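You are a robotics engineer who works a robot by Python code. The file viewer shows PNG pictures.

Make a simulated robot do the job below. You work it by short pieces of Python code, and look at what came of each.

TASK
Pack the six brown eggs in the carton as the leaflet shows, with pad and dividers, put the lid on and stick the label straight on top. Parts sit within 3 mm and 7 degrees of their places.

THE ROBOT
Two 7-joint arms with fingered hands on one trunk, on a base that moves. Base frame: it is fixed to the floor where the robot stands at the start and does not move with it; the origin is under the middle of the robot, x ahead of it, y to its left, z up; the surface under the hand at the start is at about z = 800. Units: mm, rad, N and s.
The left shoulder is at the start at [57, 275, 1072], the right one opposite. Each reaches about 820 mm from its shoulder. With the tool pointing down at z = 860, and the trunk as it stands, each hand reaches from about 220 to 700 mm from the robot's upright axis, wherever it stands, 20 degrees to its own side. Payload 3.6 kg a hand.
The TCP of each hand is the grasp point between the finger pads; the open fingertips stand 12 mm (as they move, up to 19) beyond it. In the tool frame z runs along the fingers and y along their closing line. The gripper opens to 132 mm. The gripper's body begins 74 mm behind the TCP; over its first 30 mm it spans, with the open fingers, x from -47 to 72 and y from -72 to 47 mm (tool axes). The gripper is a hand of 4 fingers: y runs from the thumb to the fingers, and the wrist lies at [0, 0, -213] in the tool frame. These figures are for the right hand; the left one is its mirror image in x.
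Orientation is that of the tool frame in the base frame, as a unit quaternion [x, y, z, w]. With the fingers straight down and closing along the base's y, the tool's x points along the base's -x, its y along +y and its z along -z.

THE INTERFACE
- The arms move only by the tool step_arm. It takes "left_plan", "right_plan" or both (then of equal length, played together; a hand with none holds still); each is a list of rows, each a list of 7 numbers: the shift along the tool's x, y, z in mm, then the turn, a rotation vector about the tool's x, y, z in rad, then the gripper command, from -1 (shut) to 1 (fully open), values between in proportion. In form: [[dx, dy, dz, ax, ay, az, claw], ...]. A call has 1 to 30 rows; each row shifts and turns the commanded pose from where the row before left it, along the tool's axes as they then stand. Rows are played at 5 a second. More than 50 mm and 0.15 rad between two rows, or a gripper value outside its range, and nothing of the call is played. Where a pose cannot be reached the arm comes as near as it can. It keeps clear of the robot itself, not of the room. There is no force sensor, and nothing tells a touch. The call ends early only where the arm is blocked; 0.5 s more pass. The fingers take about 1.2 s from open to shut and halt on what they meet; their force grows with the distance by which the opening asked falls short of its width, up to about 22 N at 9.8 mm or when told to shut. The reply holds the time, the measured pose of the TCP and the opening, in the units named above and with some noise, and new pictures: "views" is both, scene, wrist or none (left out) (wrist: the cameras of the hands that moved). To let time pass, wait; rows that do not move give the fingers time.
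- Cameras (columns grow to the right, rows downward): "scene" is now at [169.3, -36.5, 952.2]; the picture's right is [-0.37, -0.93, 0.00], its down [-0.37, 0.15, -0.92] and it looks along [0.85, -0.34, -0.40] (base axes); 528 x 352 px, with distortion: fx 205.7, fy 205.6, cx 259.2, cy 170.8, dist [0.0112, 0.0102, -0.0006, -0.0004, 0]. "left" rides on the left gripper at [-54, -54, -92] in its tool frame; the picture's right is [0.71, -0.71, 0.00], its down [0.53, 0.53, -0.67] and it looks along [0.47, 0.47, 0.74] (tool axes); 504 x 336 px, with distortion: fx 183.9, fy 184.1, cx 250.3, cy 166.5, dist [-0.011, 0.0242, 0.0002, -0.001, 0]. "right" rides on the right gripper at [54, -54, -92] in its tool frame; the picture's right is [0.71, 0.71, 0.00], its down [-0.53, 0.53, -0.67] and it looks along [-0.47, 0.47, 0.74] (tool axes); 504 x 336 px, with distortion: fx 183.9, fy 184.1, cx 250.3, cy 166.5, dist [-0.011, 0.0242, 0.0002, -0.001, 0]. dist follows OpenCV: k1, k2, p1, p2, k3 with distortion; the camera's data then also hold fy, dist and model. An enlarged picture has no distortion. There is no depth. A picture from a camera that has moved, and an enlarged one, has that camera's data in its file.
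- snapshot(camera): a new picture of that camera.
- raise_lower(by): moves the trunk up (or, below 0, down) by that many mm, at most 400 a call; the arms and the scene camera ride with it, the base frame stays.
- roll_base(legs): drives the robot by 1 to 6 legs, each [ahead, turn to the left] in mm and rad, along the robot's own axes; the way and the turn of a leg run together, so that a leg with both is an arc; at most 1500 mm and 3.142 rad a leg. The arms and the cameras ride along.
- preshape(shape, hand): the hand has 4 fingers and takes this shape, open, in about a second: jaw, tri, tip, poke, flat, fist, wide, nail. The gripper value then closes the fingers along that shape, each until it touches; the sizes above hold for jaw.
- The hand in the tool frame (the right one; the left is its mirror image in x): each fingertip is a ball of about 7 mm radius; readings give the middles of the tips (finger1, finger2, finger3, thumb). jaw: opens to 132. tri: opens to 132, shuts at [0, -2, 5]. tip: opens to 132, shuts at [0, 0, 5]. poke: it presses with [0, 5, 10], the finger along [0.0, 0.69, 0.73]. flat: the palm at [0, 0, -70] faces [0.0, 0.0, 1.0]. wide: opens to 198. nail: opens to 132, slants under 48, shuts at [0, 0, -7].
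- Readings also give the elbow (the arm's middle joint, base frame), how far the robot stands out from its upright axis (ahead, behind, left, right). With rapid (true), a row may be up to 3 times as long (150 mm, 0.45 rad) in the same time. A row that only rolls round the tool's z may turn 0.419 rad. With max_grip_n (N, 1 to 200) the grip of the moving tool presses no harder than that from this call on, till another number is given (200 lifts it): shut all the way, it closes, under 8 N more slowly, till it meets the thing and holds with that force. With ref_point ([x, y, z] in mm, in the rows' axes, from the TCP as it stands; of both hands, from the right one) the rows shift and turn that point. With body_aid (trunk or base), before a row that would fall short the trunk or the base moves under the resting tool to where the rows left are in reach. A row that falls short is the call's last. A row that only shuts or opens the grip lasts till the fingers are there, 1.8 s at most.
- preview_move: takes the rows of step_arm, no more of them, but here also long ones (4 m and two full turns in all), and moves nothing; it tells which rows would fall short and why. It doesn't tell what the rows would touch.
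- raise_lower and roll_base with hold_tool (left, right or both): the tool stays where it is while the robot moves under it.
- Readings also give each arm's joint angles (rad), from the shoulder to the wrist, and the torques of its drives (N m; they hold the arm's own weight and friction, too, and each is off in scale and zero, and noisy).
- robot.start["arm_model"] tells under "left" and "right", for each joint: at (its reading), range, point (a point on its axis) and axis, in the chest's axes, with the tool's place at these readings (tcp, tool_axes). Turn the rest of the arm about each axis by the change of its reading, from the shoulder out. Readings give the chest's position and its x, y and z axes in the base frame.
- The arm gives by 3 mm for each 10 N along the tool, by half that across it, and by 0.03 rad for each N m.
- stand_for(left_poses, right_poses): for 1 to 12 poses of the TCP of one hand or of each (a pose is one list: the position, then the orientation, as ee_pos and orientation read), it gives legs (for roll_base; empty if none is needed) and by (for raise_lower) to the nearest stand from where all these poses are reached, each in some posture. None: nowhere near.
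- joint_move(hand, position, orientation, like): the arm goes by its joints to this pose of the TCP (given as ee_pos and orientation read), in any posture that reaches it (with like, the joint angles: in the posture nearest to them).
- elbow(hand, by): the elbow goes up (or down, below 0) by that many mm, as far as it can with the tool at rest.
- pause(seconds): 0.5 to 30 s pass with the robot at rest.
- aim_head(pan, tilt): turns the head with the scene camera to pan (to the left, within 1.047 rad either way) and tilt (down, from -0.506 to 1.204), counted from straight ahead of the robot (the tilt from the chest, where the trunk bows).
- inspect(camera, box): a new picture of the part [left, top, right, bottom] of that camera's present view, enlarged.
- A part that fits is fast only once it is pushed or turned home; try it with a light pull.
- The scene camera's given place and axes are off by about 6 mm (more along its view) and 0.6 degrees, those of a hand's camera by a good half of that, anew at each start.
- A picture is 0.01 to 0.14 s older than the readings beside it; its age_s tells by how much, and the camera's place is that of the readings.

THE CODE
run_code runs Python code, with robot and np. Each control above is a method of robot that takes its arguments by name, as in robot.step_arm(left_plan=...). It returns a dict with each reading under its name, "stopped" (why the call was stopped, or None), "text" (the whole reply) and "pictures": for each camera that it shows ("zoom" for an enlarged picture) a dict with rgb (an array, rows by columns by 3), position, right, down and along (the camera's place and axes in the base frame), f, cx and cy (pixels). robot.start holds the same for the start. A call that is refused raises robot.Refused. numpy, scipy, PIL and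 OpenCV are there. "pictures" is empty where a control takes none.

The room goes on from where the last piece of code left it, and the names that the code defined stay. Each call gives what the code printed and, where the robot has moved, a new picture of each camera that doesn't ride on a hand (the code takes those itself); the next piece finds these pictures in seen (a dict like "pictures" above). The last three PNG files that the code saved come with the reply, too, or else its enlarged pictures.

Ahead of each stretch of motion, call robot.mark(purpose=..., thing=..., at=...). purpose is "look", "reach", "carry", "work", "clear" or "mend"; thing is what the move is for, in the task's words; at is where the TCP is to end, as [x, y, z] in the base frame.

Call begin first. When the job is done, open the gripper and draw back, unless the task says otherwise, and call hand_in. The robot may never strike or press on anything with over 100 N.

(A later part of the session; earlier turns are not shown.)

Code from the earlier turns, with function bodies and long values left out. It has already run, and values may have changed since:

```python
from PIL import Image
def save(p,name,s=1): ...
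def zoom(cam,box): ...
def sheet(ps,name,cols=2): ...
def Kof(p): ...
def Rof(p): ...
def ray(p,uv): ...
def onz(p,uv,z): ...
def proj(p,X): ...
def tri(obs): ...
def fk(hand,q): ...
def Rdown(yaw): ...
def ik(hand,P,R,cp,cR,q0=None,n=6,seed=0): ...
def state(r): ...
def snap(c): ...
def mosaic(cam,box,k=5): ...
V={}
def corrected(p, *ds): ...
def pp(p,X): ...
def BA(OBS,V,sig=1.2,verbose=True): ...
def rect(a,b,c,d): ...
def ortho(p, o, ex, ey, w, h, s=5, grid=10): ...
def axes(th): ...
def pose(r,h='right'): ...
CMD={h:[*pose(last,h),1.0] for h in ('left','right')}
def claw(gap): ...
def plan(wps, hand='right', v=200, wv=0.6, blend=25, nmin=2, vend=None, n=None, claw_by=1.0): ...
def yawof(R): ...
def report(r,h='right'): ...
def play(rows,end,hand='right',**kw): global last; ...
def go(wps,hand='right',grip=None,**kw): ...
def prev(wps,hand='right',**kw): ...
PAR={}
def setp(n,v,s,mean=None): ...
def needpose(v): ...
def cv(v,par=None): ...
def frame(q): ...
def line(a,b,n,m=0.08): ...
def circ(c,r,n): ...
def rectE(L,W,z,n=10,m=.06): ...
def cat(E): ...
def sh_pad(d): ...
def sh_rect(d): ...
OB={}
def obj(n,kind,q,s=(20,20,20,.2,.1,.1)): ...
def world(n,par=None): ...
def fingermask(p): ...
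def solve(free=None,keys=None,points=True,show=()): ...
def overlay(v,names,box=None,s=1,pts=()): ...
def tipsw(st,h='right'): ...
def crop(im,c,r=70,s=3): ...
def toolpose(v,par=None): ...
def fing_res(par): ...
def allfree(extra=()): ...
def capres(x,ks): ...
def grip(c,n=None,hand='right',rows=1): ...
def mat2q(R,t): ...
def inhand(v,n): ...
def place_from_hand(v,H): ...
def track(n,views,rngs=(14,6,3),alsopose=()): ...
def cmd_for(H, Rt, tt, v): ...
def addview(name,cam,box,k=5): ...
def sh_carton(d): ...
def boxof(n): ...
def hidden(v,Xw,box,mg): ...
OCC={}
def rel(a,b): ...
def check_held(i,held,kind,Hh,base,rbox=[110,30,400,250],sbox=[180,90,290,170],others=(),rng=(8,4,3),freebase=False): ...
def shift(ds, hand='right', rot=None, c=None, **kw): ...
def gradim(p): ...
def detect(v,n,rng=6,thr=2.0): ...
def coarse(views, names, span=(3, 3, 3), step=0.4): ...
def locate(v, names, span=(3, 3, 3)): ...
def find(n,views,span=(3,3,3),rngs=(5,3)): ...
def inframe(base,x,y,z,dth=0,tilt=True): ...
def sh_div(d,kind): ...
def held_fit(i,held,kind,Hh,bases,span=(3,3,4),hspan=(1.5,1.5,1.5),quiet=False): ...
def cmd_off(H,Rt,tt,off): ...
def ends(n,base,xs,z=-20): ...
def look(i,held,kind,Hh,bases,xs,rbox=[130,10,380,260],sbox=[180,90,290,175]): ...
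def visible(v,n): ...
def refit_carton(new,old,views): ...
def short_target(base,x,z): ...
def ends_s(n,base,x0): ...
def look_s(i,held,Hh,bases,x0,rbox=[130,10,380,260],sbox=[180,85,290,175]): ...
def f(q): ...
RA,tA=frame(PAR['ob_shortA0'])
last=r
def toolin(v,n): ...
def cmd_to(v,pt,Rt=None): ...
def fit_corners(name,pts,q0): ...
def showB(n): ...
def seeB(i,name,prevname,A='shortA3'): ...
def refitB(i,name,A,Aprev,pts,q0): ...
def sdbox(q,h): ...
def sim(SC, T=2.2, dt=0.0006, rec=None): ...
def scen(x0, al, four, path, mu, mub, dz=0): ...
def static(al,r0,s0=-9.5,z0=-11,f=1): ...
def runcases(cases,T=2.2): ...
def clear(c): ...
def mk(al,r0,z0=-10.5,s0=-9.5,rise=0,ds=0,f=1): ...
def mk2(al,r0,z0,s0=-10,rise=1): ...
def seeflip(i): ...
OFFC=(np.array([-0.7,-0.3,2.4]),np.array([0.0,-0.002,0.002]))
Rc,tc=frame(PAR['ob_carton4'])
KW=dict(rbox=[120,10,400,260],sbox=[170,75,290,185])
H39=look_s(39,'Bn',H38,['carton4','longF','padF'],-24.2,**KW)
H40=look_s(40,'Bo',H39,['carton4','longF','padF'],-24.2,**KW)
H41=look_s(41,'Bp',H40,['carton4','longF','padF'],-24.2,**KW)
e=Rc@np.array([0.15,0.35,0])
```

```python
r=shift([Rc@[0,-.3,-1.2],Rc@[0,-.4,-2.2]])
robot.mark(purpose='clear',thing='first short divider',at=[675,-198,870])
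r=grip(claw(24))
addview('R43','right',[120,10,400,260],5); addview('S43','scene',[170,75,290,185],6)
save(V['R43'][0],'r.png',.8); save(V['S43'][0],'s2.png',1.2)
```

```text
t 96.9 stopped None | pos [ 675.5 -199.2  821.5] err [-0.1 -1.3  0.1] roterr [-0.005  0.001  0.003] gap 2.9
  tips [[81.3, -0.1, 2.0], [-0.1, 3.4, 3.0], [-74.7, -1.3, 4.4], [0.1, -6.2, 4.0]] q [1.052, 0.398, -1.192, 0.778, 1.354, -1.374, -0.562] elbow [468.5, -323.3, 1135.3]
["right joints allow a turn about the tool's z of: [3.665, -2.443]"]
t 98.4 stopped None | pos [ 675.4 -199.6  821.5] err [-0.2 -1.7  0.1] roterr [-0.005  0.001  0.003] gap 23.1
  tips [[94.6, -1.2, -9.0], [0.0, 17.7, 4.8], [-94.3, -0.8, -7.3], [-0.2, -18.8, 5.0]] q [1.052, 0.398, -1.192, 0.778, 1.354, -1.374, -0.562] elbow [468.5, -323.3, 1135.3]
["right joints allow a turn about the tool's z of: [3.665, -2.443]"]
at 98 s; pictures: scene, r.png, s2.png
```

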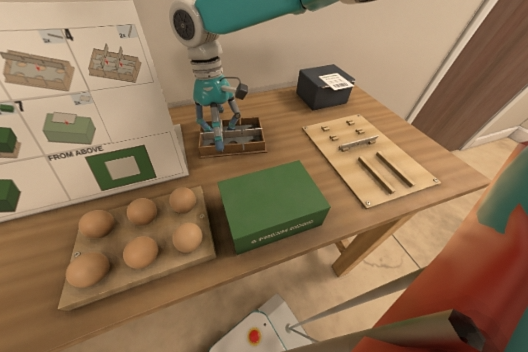

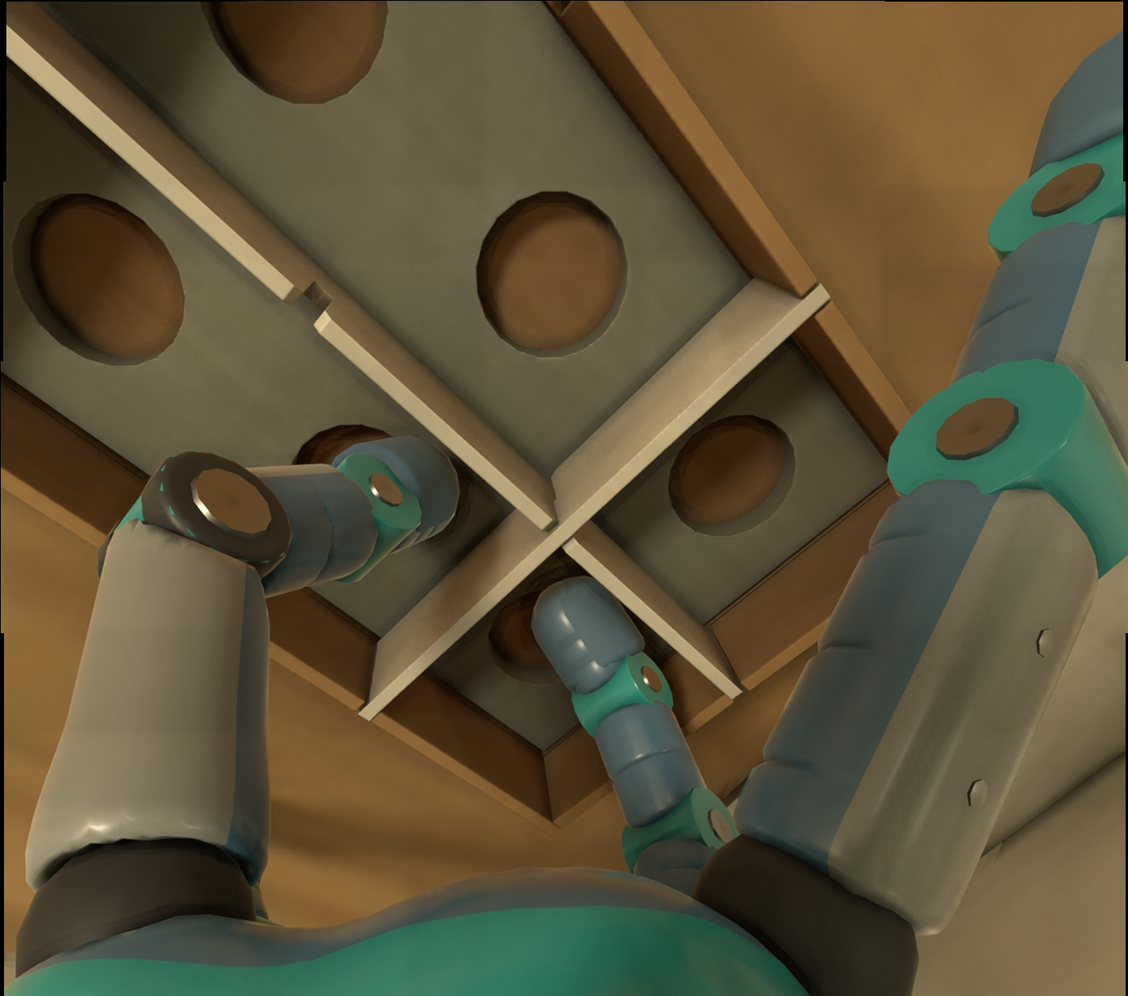

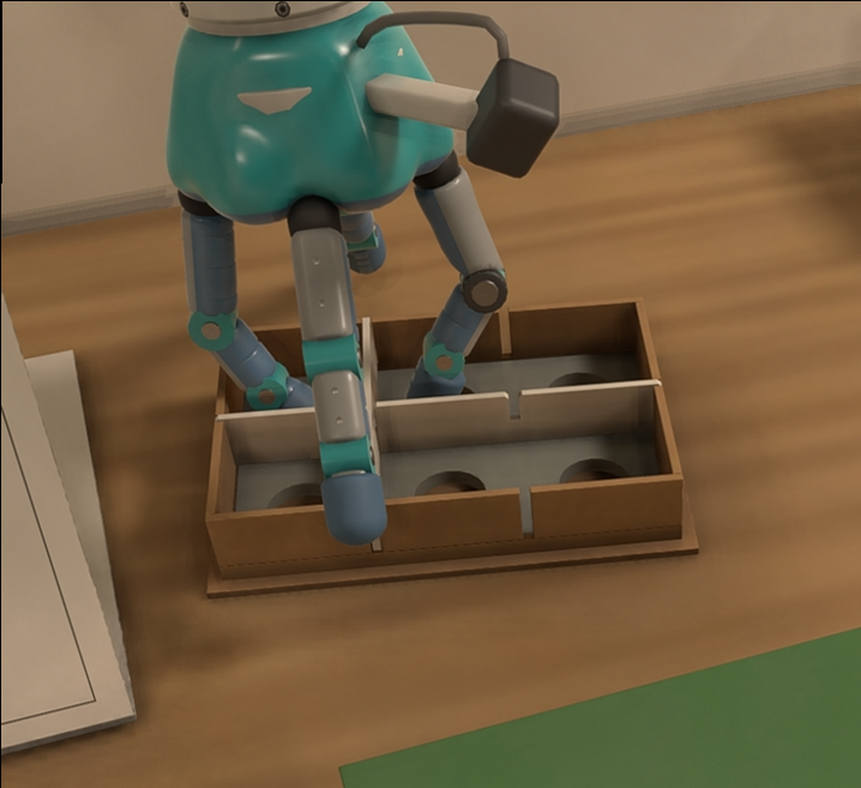

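```python
import inspect as _i
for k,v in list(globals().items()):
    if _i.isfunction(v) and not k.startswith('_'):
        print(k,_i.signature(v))
print(CMD['right']); print(OFFC); print(list(last.keys()))
print({k:v for k,v in last.items() if k not in('text','pictures')})
```

```text
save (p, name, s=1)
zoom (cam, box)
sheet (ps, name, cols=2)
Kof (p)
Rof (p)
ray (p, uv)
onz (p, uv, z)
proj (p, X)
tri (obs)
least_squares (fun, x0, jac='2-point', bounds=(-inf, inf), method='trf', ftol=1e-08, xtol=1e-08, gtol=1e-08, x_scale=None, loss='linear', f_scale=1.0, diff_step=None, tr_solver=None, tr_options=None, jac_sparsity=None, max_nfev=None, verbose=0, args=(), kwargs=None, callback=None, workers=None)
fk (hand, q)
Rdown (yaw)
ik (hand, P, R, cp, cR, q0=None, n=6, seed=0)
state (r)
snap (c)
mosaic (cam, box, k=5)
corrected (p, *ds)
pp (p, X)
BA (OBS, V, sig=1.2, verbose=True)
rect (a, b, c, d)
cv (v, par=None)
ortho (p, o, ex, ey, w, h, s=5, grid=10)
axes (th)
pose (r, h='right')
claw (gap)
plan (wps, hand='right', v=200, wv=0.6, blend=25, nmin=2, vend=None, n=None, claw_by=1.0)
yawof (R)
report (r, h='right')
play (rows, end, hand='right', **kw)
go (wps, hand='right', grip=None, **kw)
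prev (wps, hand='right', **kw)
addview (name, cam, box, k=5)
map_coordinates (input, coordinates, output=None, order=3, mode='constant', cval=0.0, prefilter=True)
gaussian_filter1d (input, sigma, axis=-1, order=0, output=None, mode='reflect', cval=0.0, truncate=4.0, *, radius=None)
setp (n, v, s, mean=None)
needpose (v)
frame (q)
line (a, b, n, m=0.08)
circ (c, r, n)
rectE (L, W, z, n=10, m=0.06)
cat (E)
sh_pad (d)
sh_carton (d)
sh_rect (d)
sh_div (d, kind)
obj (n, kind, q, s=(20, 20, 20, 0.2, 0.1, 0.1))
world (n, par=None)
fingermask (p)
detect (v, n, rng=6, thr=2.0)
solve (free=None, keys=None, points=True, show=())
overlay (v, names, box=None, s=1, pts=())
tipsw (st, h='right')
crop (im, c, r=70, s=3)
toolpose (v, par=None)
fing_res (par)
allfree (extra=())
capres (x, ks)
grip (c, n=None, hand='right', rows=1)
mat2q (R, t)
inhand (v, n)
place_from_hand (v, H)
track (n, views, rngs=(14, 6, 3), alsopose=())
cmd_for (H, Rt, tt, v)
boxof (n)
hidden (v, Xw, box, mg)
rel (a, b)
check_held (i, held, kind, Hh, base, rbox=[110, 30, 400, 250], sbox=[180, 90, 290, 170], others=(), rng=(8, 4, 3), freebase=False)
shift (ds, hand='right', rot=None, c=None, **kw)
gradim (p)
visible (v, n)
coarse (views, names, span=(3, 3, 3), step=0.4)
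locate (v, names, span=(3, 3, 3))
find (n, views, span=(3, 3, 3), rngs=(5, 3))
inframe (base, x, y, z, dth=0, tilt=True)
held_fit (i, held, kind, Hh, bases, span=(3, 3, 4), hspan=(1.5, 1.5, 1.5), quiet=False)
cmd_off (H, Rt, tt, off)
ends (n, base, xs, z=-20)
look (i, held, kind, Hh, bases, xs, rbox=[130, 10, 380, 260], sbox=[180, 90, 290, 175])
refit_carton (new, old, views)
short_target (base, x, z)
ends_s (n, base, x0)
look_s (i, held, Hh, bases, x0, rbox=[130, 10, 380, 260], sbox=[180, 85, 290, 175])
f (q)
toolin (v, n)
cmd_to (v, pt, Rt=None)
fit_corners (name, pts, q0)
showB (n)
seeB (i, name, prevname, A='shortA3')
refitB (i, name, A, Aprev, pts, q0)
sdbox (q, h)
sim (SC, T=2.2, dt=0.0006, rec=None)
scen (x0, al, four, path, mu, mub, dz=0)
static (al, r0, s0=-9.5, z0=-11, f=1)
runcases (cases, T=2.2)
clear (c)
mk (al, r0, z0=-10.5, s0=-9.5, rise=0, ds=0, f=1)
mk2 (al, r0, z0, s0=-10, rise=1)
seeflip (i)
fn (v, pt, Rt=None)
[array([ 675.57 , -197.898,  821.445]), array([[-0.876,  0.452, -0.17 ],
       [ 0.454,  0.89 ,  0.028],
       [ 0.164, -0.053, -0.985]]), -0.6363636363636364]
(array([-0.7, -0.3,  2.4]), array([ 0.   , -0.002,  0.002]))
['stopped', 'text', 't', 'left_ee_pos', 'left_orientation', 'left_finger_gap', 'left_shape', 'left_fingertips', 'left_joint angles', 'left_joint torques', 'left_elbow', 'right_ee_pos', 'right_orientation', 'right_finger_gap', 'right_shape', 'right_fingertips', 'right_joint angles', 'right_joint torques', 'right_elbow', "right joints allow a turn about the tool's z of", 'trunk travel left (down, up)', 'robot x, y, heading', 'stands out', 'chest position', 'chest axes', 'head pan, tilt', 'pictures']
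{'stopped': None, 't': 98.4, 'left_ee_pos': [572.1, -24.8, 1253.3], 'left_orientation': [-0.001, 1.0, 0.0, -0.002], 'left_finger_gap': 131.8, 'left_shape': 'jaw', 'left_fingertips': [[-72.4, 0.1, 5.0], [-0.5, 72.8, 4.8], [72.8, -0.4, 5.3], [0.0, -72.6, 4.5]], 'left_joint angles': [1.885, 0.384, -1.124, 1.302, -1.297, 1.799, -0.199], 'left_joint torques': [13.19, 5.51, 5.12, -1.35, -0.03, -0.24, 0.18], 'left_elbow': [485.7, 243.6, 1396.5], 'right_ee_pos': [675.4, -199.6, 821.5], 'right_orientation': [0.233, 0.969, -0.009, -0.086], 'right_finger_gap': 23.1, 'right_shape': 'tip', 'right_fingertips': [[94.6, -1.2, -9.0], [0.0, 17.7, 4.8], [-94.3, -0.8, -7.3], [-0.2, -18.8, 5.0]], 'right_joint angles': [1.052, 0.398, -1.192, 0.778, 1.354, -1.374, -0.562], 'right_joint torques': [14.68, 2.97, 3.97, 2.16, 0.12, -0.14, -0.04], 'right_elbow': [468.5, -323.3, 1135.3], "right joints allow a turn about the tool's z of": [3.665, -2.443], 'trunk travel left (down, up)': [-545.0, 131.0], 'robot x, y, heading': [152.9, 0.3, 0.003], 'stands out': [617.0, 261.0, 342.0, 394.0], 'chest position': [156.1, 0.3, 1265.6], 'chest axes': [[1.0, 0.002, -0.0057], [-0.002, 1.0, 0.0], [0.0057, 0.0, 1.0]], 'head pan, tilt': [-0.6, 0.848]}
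at 98 s; pictures: none, as the robot has not moved
```

```python
import dis
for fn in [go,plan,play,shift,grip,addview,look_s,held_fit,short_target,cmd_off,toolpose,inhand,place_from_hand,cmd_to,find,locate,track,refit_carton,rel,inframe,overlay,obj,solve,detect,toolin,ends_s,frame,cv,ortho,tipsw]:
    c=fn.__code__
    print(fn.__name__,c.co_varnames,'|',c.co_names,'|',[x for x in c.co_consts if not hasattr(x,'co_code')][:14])
sheet([V['R43'],V['S43']],'a.png')
```

```text
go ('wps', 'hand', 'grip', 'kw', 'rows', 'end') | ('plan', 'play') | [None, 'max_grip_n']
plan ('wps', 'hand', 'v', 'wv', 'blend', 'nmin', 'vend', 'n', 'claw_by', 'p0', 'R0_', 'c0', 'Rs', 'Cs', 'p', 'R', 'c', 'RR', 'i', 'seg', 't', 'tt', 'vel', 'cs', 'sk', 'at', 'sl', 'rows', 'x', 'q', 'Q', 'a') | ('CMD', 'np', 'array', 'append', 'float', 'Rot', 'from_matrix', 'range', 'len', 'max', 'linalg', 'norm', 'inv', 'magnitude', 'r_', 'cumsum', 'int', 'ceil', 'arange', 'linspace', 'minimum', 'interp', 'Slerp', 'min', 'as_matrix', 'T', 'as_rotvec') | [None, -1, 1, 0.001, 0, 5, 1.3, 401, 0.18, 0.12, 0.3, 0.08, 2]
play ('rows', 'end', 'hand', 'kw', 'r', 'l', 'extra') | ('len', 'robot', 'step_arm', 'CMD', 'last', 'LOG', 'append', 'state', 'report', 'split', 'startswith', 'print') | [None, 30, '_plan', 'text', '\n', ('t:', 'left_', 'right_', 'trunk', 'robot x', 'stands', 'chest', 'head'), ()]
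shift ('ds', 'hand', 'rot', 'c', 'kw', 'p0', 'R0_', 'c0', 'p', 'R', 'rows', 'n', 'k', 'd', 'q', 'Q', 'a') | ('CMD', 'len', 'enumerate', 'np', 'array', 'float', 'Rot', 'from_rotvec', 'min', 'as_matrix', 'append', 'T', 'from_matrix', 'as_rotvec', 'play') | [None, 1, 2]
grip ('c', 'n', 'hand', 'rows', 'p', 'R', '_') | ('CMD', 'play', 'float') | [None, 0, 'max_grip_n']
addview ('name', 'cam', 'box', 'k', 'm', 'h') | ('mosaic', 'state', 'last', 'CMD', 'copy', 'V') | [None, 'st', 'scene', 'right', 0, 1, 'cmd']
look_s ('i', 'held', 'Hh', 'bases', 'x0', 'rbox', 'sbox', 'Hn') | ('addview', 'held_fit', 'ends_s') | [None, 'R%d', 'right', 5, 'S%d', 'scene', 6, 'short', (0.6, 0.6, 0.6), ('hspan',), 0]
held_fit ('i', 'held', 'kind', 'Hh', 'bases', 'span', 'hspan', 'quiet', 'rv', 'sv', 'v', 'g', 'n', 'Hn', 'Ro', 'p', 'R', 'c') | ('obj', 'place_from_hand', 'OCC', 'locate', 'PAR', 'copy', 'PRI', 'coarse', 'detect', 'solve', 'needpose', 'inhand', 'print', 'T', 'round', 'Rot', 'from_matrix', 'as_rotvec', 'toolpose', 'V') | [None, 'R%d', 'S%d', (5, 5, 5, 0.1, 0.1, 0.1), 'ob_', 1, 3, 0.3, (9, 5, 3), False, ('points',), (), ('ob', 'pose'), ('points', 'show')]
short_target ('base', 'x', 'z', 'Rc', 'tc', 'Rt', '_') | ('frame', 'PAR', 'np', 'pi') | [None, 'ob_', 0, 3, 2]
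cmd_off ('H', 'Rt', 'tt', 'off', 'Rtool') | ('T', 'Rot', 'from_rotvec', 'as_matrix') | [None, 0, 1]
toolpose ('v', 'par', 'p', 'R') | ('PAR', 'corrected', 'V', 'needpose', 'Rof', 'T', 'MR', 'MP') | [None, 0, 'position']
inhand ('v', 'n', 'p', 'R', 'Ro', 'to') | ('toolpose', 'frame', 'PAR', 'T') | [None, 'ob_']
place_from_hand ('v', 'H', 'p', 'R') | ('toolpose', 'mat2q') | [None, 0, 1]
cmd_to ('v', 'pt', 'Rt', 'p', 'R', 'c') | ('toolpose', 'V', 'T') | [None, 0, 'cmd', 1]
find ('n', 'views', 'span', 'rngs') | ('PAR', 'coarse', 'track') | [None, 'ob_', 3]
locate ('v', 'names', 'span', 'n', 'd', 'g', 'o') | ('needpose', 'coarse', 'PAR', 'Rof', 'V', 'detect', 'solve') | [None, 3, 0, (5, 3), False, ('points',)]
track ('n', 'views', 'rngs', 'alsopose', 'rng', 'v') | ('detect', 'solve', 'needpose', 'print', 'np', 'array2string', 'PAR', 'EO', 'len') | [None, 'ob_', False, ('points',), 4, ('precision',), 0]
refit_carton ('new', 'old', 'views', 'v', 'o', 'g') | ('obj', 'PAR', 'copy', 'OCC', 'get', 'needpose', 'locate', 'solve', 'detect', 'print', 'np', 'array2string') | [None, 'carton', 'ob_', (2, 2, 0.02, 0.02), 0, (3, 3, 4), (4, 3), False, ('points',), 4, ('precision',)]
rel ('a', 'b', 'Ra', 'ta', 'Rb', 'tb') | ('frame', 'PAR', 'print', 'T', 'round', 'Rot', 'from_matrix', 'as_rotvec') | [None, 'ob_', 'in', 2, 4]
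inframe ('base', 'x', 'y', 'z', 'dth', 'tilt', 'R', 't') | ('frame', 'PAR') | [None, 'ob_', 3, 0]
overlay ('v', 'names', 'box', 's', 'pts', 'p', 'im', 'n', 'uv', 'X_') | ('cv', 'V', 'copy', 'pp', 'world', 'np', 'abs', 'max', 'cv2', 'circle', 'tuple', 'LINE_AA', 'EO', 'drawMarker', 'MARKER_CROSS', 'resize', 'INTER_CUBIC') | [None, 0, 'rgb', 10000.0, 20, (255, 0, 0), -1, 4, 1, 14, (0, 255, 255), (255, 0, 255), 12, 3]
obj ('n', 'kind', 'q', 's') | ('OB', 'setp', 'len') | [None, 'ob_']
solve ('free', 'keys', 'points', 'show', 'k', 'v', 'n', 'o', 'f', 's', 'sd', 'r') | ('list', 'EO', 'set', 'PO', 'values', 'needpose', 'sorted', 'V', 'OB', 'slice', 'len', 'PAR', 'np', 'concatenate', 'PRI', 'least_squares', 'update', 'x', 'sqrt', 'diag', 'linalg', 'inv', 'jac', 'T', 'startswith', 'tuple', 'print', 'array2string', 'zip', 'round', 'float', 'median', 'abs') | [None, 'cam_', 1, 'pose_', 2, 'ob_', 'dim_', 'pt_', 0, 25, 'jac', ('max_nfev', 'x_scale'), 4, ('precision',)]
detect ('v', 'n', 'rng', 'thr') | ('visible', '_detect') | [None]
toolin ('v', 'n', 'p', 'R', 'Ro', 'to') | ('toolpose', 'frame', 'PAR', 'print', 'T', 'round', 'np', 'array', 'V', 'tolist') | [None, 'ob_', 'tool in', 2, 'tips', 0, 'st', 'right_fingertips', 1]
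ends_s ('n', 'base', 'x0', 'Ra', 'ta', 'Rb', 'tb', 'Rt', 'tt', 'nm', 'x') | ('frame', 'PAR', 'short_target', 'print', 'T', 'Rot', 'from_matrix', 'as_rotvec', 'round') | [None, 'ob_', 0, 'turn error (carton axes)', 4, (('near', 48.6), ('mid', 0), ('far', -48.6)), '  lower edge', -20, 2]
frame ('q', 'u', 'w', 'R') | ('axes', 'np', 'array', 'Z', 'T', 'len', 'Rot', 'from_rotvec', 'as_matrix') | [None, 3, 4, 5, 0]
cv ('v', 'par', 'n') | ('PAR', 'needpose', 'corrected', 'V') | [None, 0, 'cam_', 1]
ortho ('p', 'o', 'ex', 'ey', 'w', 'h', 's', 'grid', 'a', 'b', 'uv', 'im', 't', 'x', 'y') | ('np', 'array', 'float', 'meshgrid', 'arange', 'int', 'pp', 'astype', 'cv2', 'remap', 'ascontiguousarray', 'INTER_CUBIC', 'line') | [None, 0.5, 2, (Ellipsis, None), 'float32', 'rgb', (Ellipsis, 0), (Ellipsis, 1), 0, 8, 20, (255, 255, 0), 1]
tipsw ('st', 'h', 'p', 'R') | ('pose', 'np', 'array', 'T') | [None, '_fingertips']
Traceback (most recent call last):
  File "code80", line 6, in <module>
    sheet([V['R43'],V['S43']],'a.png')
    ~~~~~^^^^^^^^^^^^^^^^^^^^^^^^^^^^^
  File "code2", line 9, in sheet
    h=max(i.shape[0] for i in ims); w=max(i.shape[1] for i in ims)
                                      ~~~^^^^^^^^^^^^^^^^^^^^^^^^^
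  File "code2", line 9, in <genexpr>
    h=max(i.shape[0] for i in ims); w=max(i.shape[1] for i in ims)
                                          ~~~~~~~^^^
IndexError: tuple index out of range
at 98 s; pictures: none, as the robot has not moved
```

```python
print(type(V['R43']),len(V['R43']),[type(x) for x in V['R43']]); print(V['R43'][0].keys()); print(V['R43'][0]['rgb'].shape,V['S43'][0]['rgb'].shape, V['R43'][1])
print(OCC.get('R42'),OCC.get('S42')); print(OB); print({k:np.round(v,2) for k,v in PAR.items() if k.startswith(('dim','cam'))})
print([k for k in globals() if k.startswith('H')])
save(V['R43'][0],'a.png'); save(V['S43'][0],'b.png')
```

```text
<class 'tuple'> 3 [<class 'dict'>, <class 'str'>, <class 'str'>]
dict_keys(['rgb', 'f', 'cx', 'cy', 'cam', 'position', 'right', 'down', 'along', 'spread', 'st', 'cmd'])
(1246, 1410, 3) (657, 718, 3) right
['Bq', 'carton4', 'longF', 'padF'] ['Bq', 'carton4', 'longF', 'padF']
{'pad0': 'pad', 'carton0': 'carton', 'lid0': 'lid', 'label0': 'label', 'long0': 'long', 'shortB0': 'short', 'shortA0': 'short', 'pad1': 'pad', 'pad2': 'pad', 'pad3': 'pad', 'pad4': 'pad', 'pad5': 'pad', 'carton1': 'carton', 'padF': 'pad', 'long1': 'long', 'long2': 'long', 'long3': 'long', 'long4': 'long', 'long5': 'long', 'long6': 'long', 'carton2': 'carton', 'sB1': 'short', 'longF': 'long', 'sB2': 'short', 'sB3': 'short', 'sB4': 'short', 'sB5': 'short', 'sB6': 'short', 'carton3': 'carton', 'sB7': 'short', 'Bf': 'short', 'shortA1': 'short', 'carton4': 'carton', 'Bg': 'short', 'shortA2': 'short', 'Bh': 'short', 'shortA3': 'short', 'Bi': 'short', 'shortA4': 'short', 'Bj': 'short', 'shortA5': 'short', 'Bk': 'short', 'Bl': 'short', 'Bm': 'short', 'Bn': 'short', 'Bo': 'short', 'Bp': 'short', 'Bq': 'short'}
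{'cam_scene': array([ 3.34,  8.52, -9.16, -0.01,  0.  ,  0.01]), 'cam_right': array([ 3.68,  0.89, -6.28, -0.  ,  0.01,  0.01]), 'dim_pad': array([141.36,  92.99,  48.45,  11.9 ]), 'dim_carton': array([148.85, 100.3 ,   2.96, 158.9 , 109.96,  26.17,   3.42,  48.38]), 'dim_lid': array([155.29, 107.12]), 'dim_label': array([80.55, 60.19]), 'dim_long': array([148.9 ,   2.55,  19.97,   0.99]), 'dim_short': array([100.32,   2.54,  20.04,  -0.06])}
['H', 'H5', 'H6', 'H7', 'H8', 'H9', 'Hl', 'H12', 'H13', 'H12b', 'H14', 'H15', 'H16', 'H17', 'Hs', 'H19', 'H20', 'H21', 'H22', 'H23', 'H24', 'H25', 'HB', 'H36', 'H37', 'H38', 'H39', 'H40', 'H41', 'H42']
at 98 s; pictures: a.png, b.png
```

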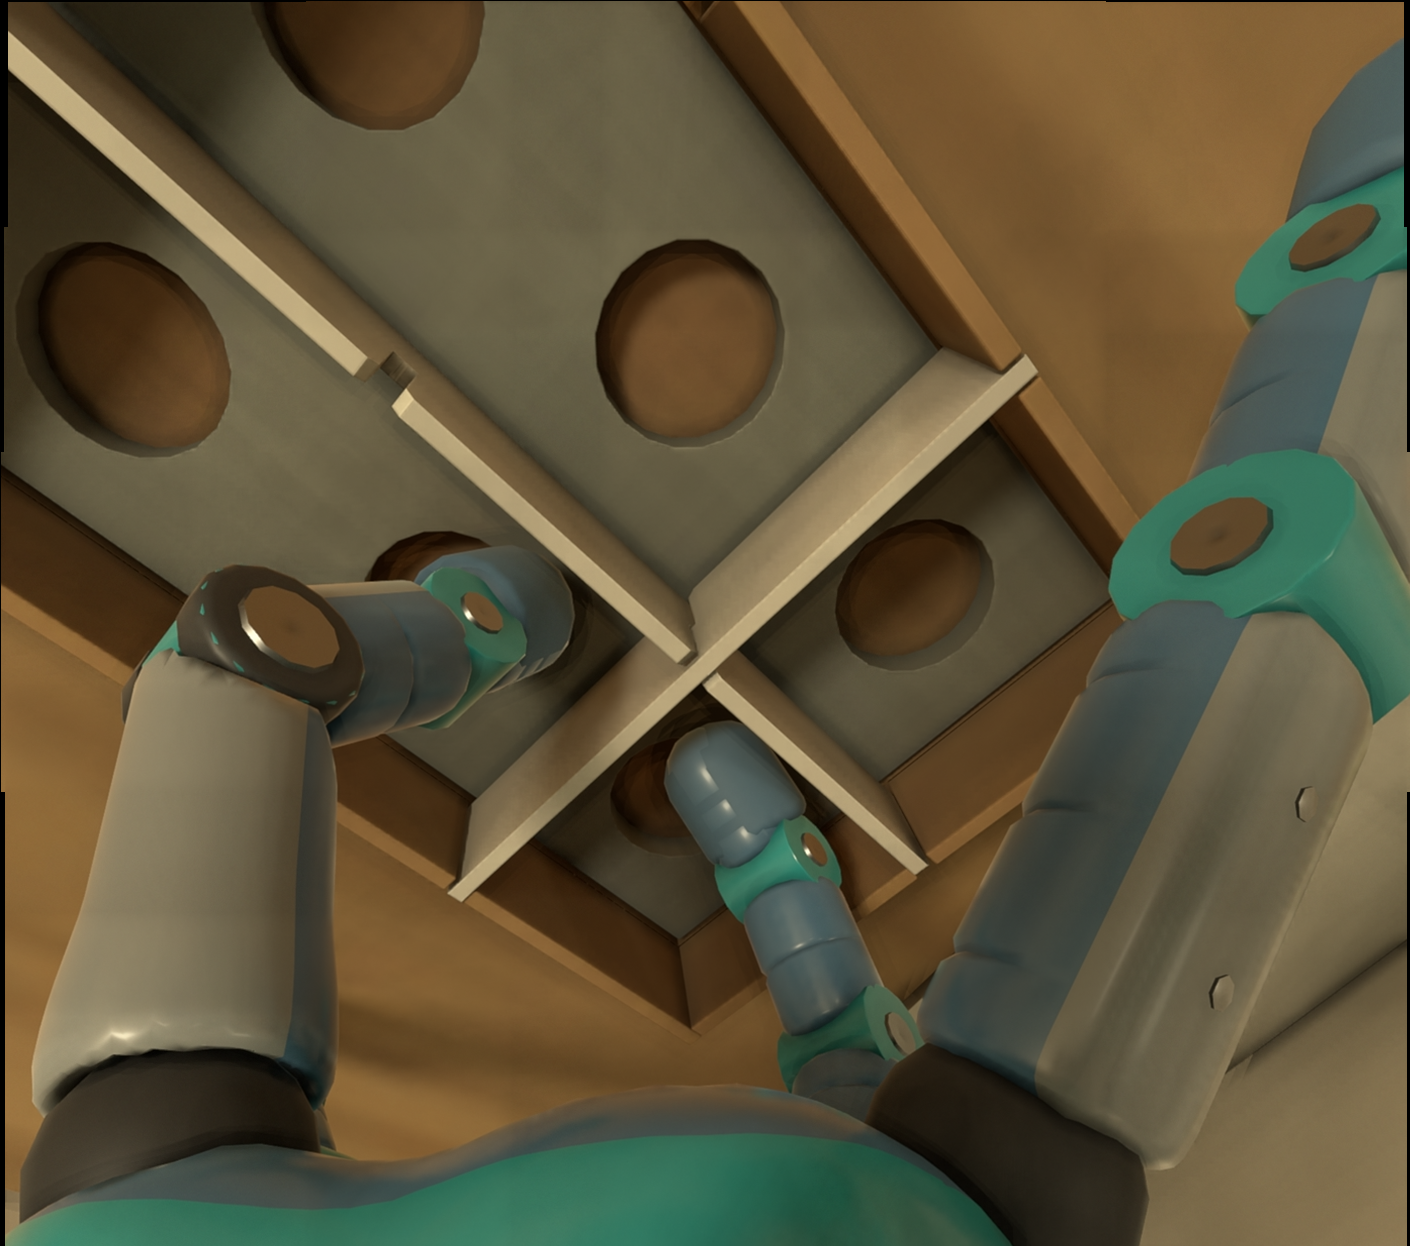

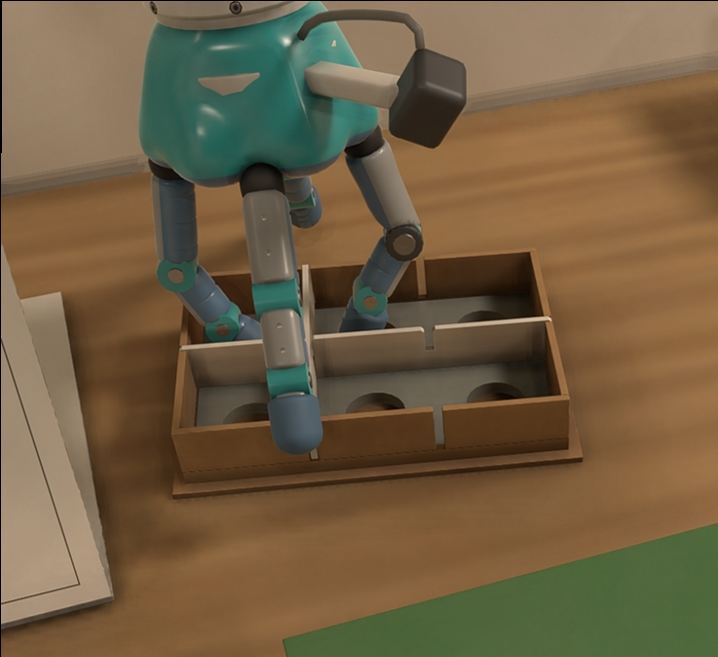

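```python
p=snap('scene'); save(p,'a.png',2)
addview('S44','scene',[270,70,410,180],6); save(V['S44'][0],'b.png')
print(RA,tA); print(frame(PAR['ob_shortA5']))
```

```text
[[-0.265  0.964  0.   ]
 [-0.964 -0.265  0.   ]
 [ 0.     0.     1.   ]] [ 454.858 -444.177  823.652]
(array([[-0.265,  0.94 , -0.214],
       [-0.964, -0.258,  0.059],
       [-0.   ,  0.222,  0.975]]), array([ 451.527, -442.65 ,  823.614]))
at 98 s; pictures: a.png, b.png
```

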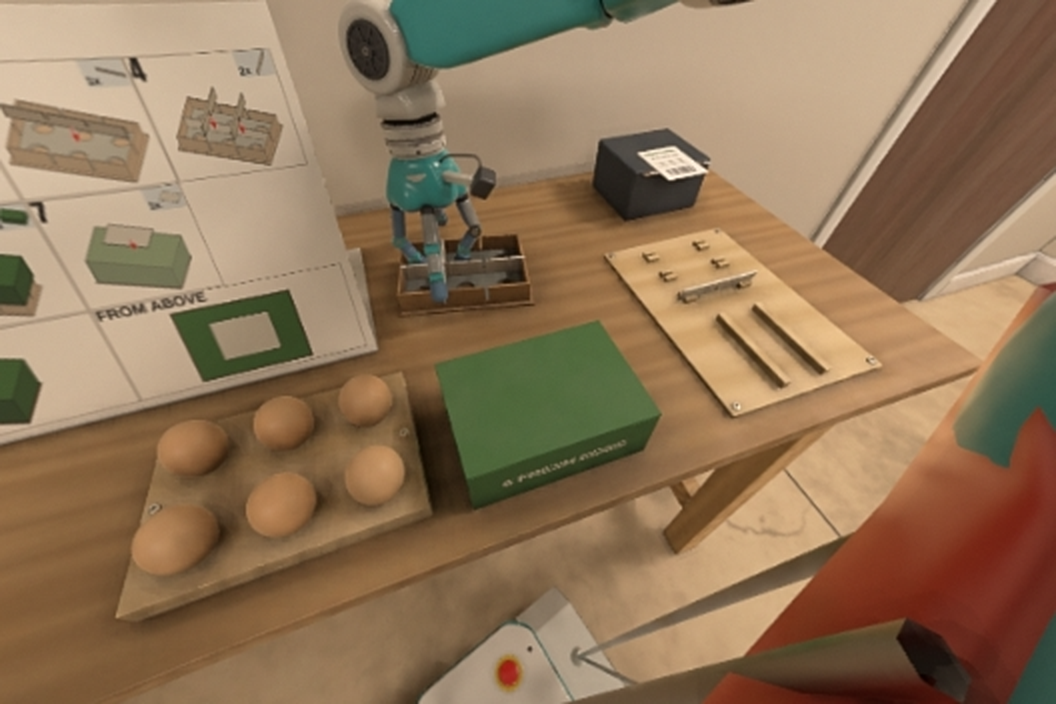

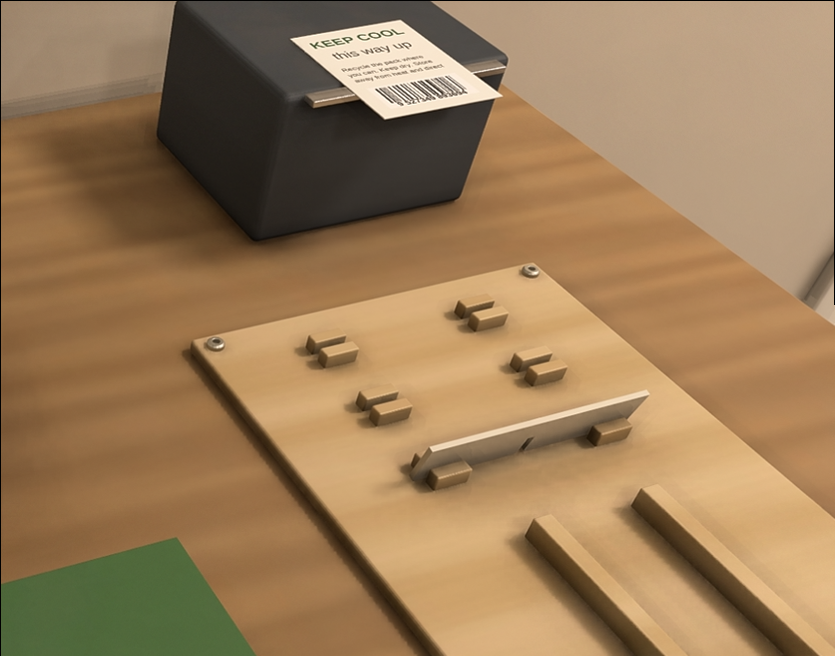

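```python
p0=CMD['right'][0].copy()
Rp=Rdown(-0.268-np.pi/2)
pk=tA+RA@np.array([16.4,0,1.0])-np.array([-0.7,-0.3,2.4])
print(pk)
wps=[(p0+[0,0,28],None,None),(p0+[-15,-15,62],None,None),(pk+[12,12,58],Rp,None),(pk+[0,0,22],Rp,None)]
rows,end=plan(wps,v=200,wv=0.6,blend=15)
print(len(rows)); print(np.round(rows,2))
print(robot.preview_move(right_plan=rows)['text'][:400])
```

```text
[ 451.217 -459.692  822.252]
20
[[  1.5   -0.48  -8.98  -0.     0.    -0.    -0.64]
 [  3.62  -2.94 -17.82   0.     0.     0.    -0.64]
 [  7.95 -13.79 -22.98   0.     0.     0.    -0.64]
 [  6.82 -21.62  -7.6   -0.01  -0.01   0.07  -0.64]
 [  3.43 -23.24   2.11  -0.01  -0.01   0.1   -0.64]
 [  1.   -23.5    1.81  -0.01  -0.01   0.1   -0.64]
 [ -1.45 -23.49   1.52  -0.01  -0.01   0.1   -0.64]
 [ -3.89 -23.23   1.26  -0.01  -0.01   0.1   -0.64]
 [ -6.29 -22.71   1.03  -0.01  -0.01   0.1   -0.64]
 [ -8.62 -21.94   0.81  -0.01  -0.01   0.1   -0.64]
 [-10.86 -20.93   0.63  -0.01  -0.01   0.1   -0.64]
 [-12.98 -19.69   0.48  -0.01  -0.01   0.1   -0.64]
 [-14.96 -18.23   0.36  -0.01  -0.01   0.1   -0.64]
 [-16.78 -16.57   0.28  -0.01  -0.01   0.1   -0.64]
 [-18.01 -14.4    0.22  -0.01  -0.01   0.1   -0.64]
 [-16.46 -10.6    0.17  -0.01  -0.01   0.09  -0.64]
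 [-12.28  -6.71   6.25  -0.01  -0.     0.05  -0.64]
 [ -6.92  -3.82  14.16   0.     0.     0.    -0.64]
 [ -4.31  -2.45  10.51   0.     0.     0.    -0.64]
 [ -2.13  -1.21   5.2    0.     0.     0.    -0.64]]
every row is in reach
right fingertips at the last pose, as now bent (base frame): [[476.0, -370.0, 854.0], [468.0, -466.0, 840.0], [426.0, -553.0, 854.0], [433.0, -456.0, 841.0]]
at 98 s; pictures: scene
```

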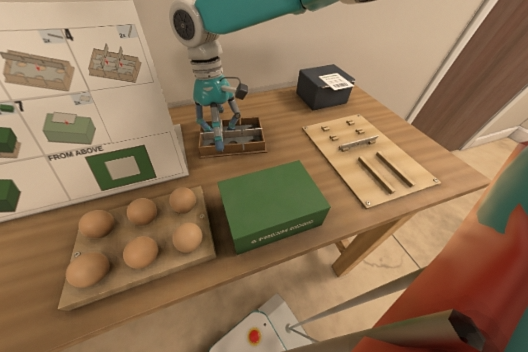

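```python
robot.mark(purpose='reach',thing='second short divider',at=[float(x) for x in pk])
r=play(rows,end)
addview('R45','right',[130,10,380,260],5); addview('S45','scene',[180,85,290,175],6)
obj('A6','short',PAR['ob_shortA5'].copy(),(3,3,0.3,0.02,0.1,0.01))
OCC['R45']=['A6']
save(V['S45'][0],'b.png')
im=overlay('R45',['A6']); 
from PIL import Image
print(type(im))
Image.fromarray(im).save('a.png')
```

```text
t 102.9 stopped None | pos [ 451.1 -462.6  845.8] err [-0.1 -2.9  1.5] roterr [-0.001  0.002  0.004] gap 23.3
  tips [[95.8, 0.5, -9.2], [-0.3, 18.7, 5.2], [-95.6, -0.1, -9.1], [-0.2, -18.8, 5.0]] q [0.387, 1.475, -1.044, 1.953, 1.204, -0.983, 0.932] elbow [249.7, -583.0, 1229.4]
["right joints allow a turn about the tool's z of: [2.094, -4.014]"]
<class 'numpy.ndarray'>
at 103 s; pictures: scene, b.png, a.png
```

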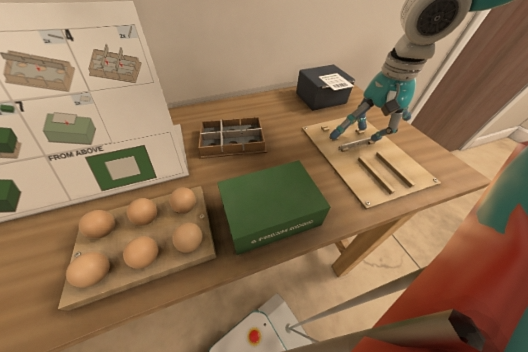

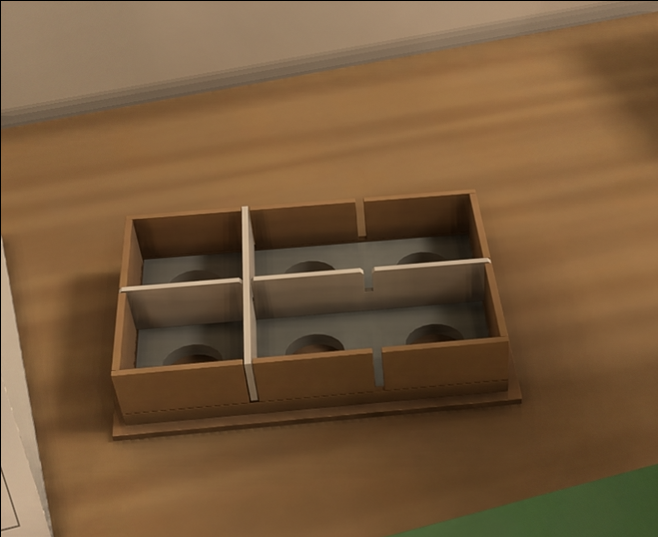

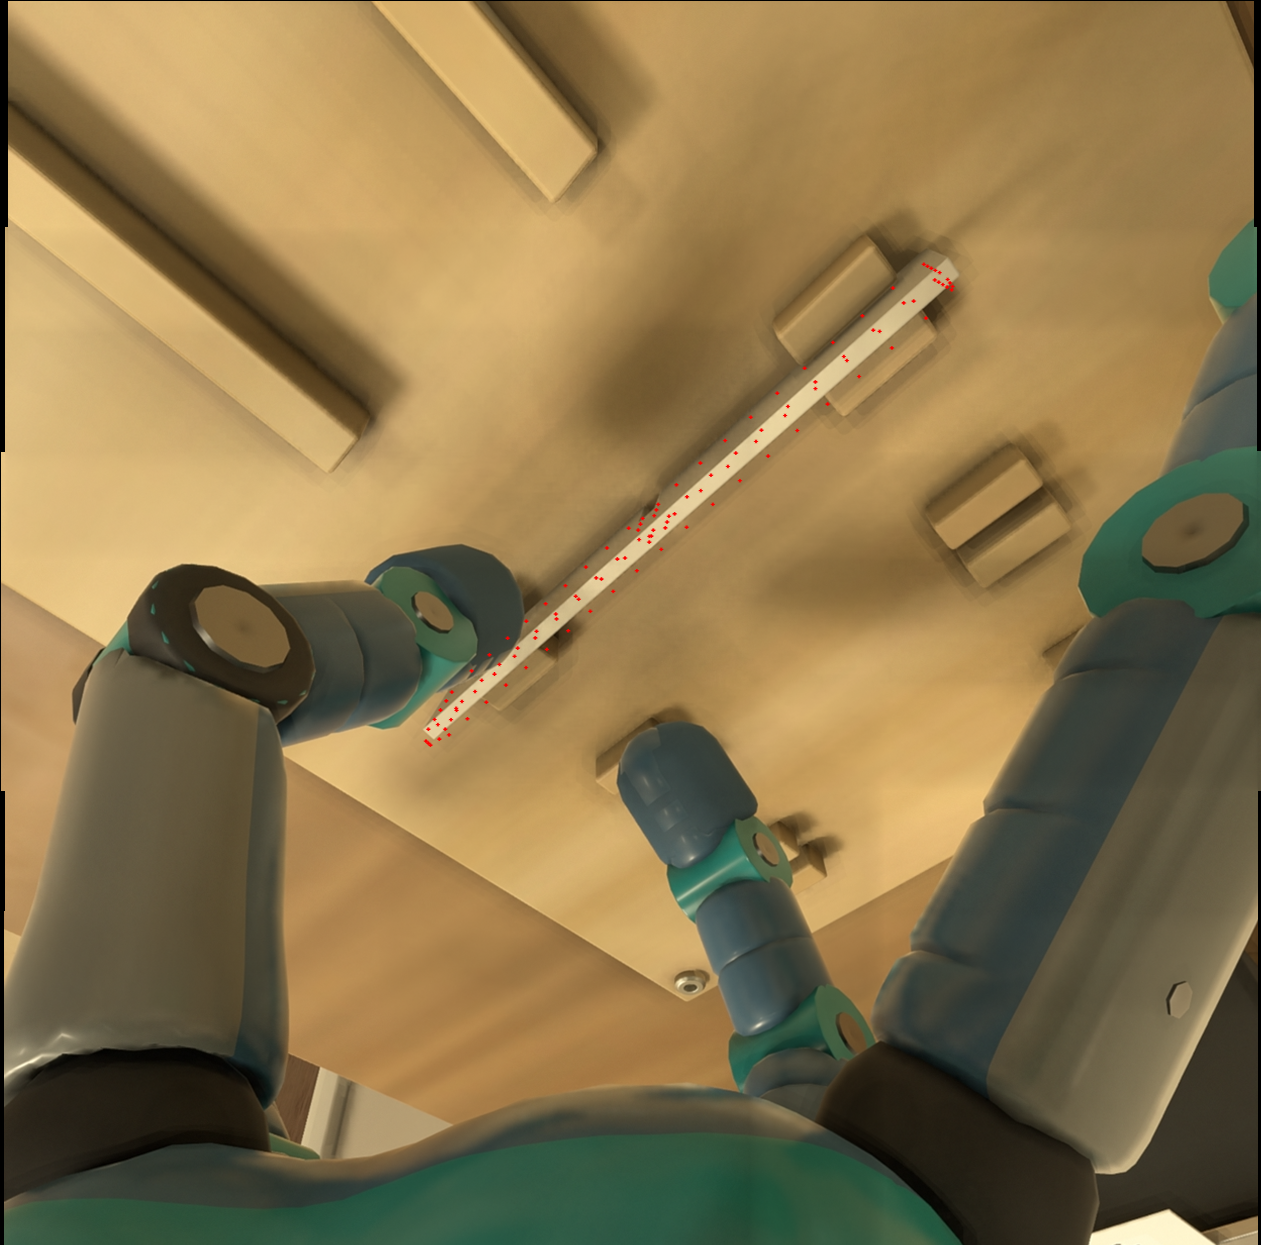

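```python
OCC['R45']=['shortA5']
locate('R45',['shortA5'],(3,3,3))
print(PAR['pose_R45'])
pt,Rt_=toolpose('R45'); print('tool in holder frame',RA.T@(pt-tA),'true-cmd',pt-CMD['right'][0])
Image.fromarray(overlay('R45',['shortA5'],[380,200,1020,800],2)).save('a.png')
# carton refit with the clear scene view
OCC['S45']=['carton4','longF','padF']
refit_carton('carton5','carton4',['S45'])
```

```text
[-0.034  1.273  0.835 -0.001 -0.001  0.   ]
tool in holder frame [18.517  1.489 23.489] true-cmd [ 0.176 -2.735  2.889]
carton5 [ 649.2287 -213.8288  826.4165   -0.4787]
at 103 s; pictures: a.png
```

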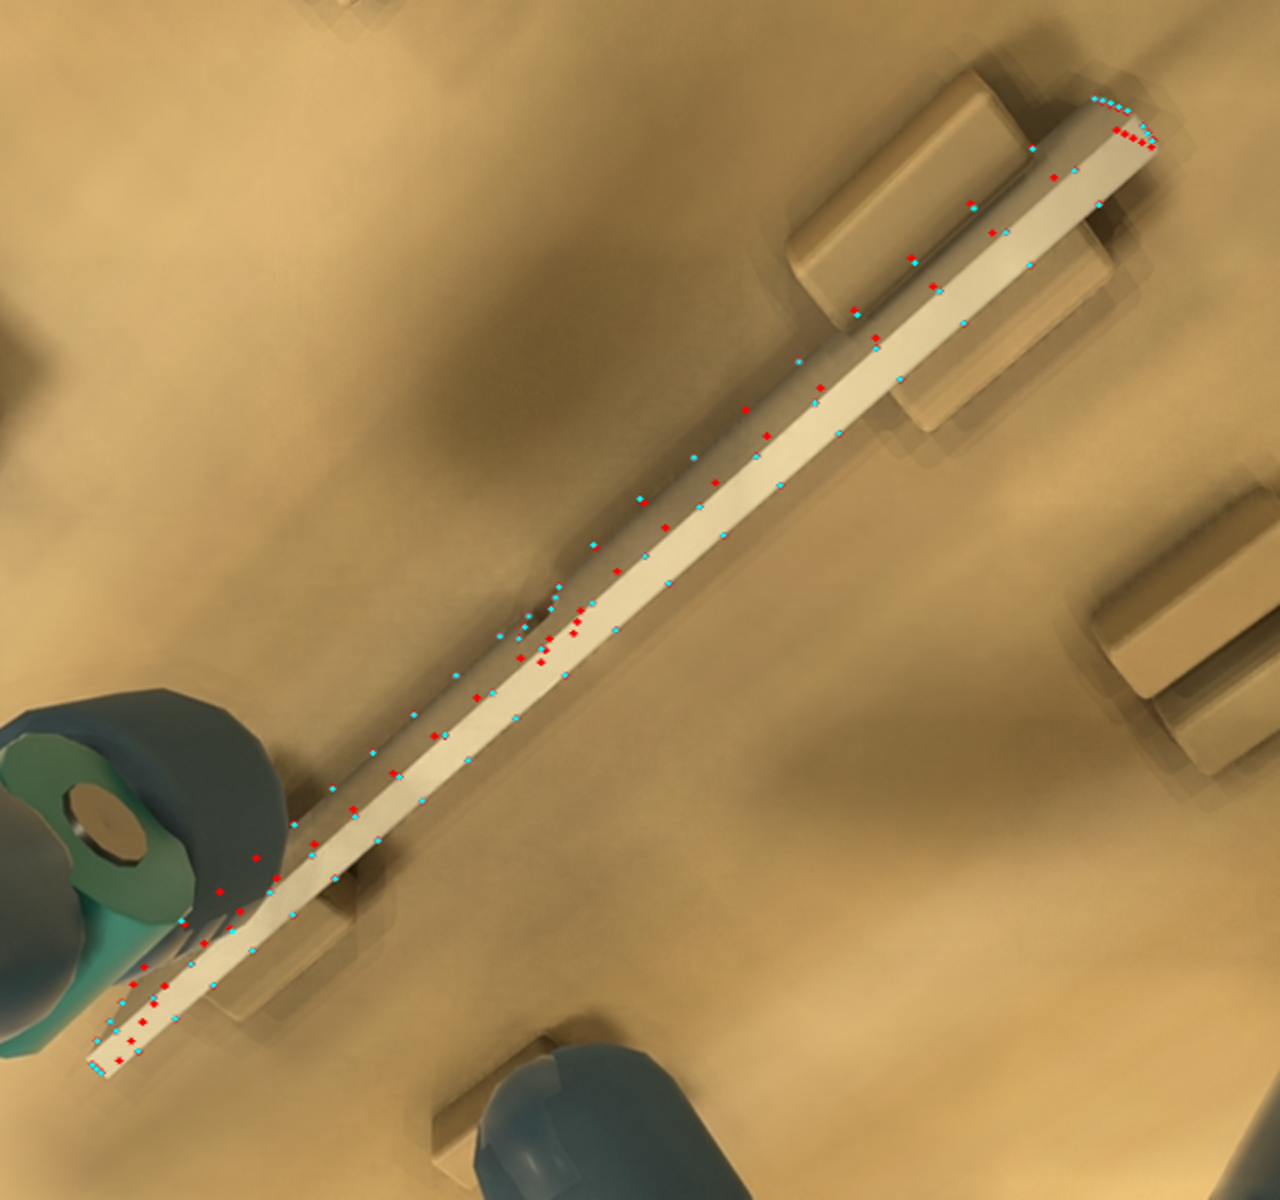

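```python
d=RA@np.array([-1.5,-1.7,-22.5])
r=shift([d*0.35+[0,0,0],d*0.75,d])
addview('R46','right',[130,10,380,260],5)
OCC['R46']=['shortA5']; locate('R46',['shortA5'],(3,3,3))
pt,Rt_=toolpose('R46'); print('tool in holder frame',RA.T@(pt-tA),'true-cmd',pt-CMD['right'][0])
Image.fromarray(overlay('R46',['shortA5'])).save('a.png')
```

```text
t 103.8 stopped None | pos [ 449.8 -459.7  824. ] err [-0.2 -1.9  2.2] roterr [-0.001  0.002  0.004] gap 23.3
  tips [[95.8, 0.5, -9.2], [-0.3, 18.7, 5.2], [-95.6, -0.1, -9.1], [-0.2, -18.8, 5.0]] q [0.37, 1.422, -1.061, 1.906, 1.161, -0.962, 0.935] elbow [254.2, -583.3, 1214.4]
["right joints allow a turn about the tool's z of: [3.665, -4.014]"]
tool in holder frame [16.658 -0.718  0.509] true-cmd [-0.219 -2.255  2.409]
at 104 s; pictures: scene, a.png
```

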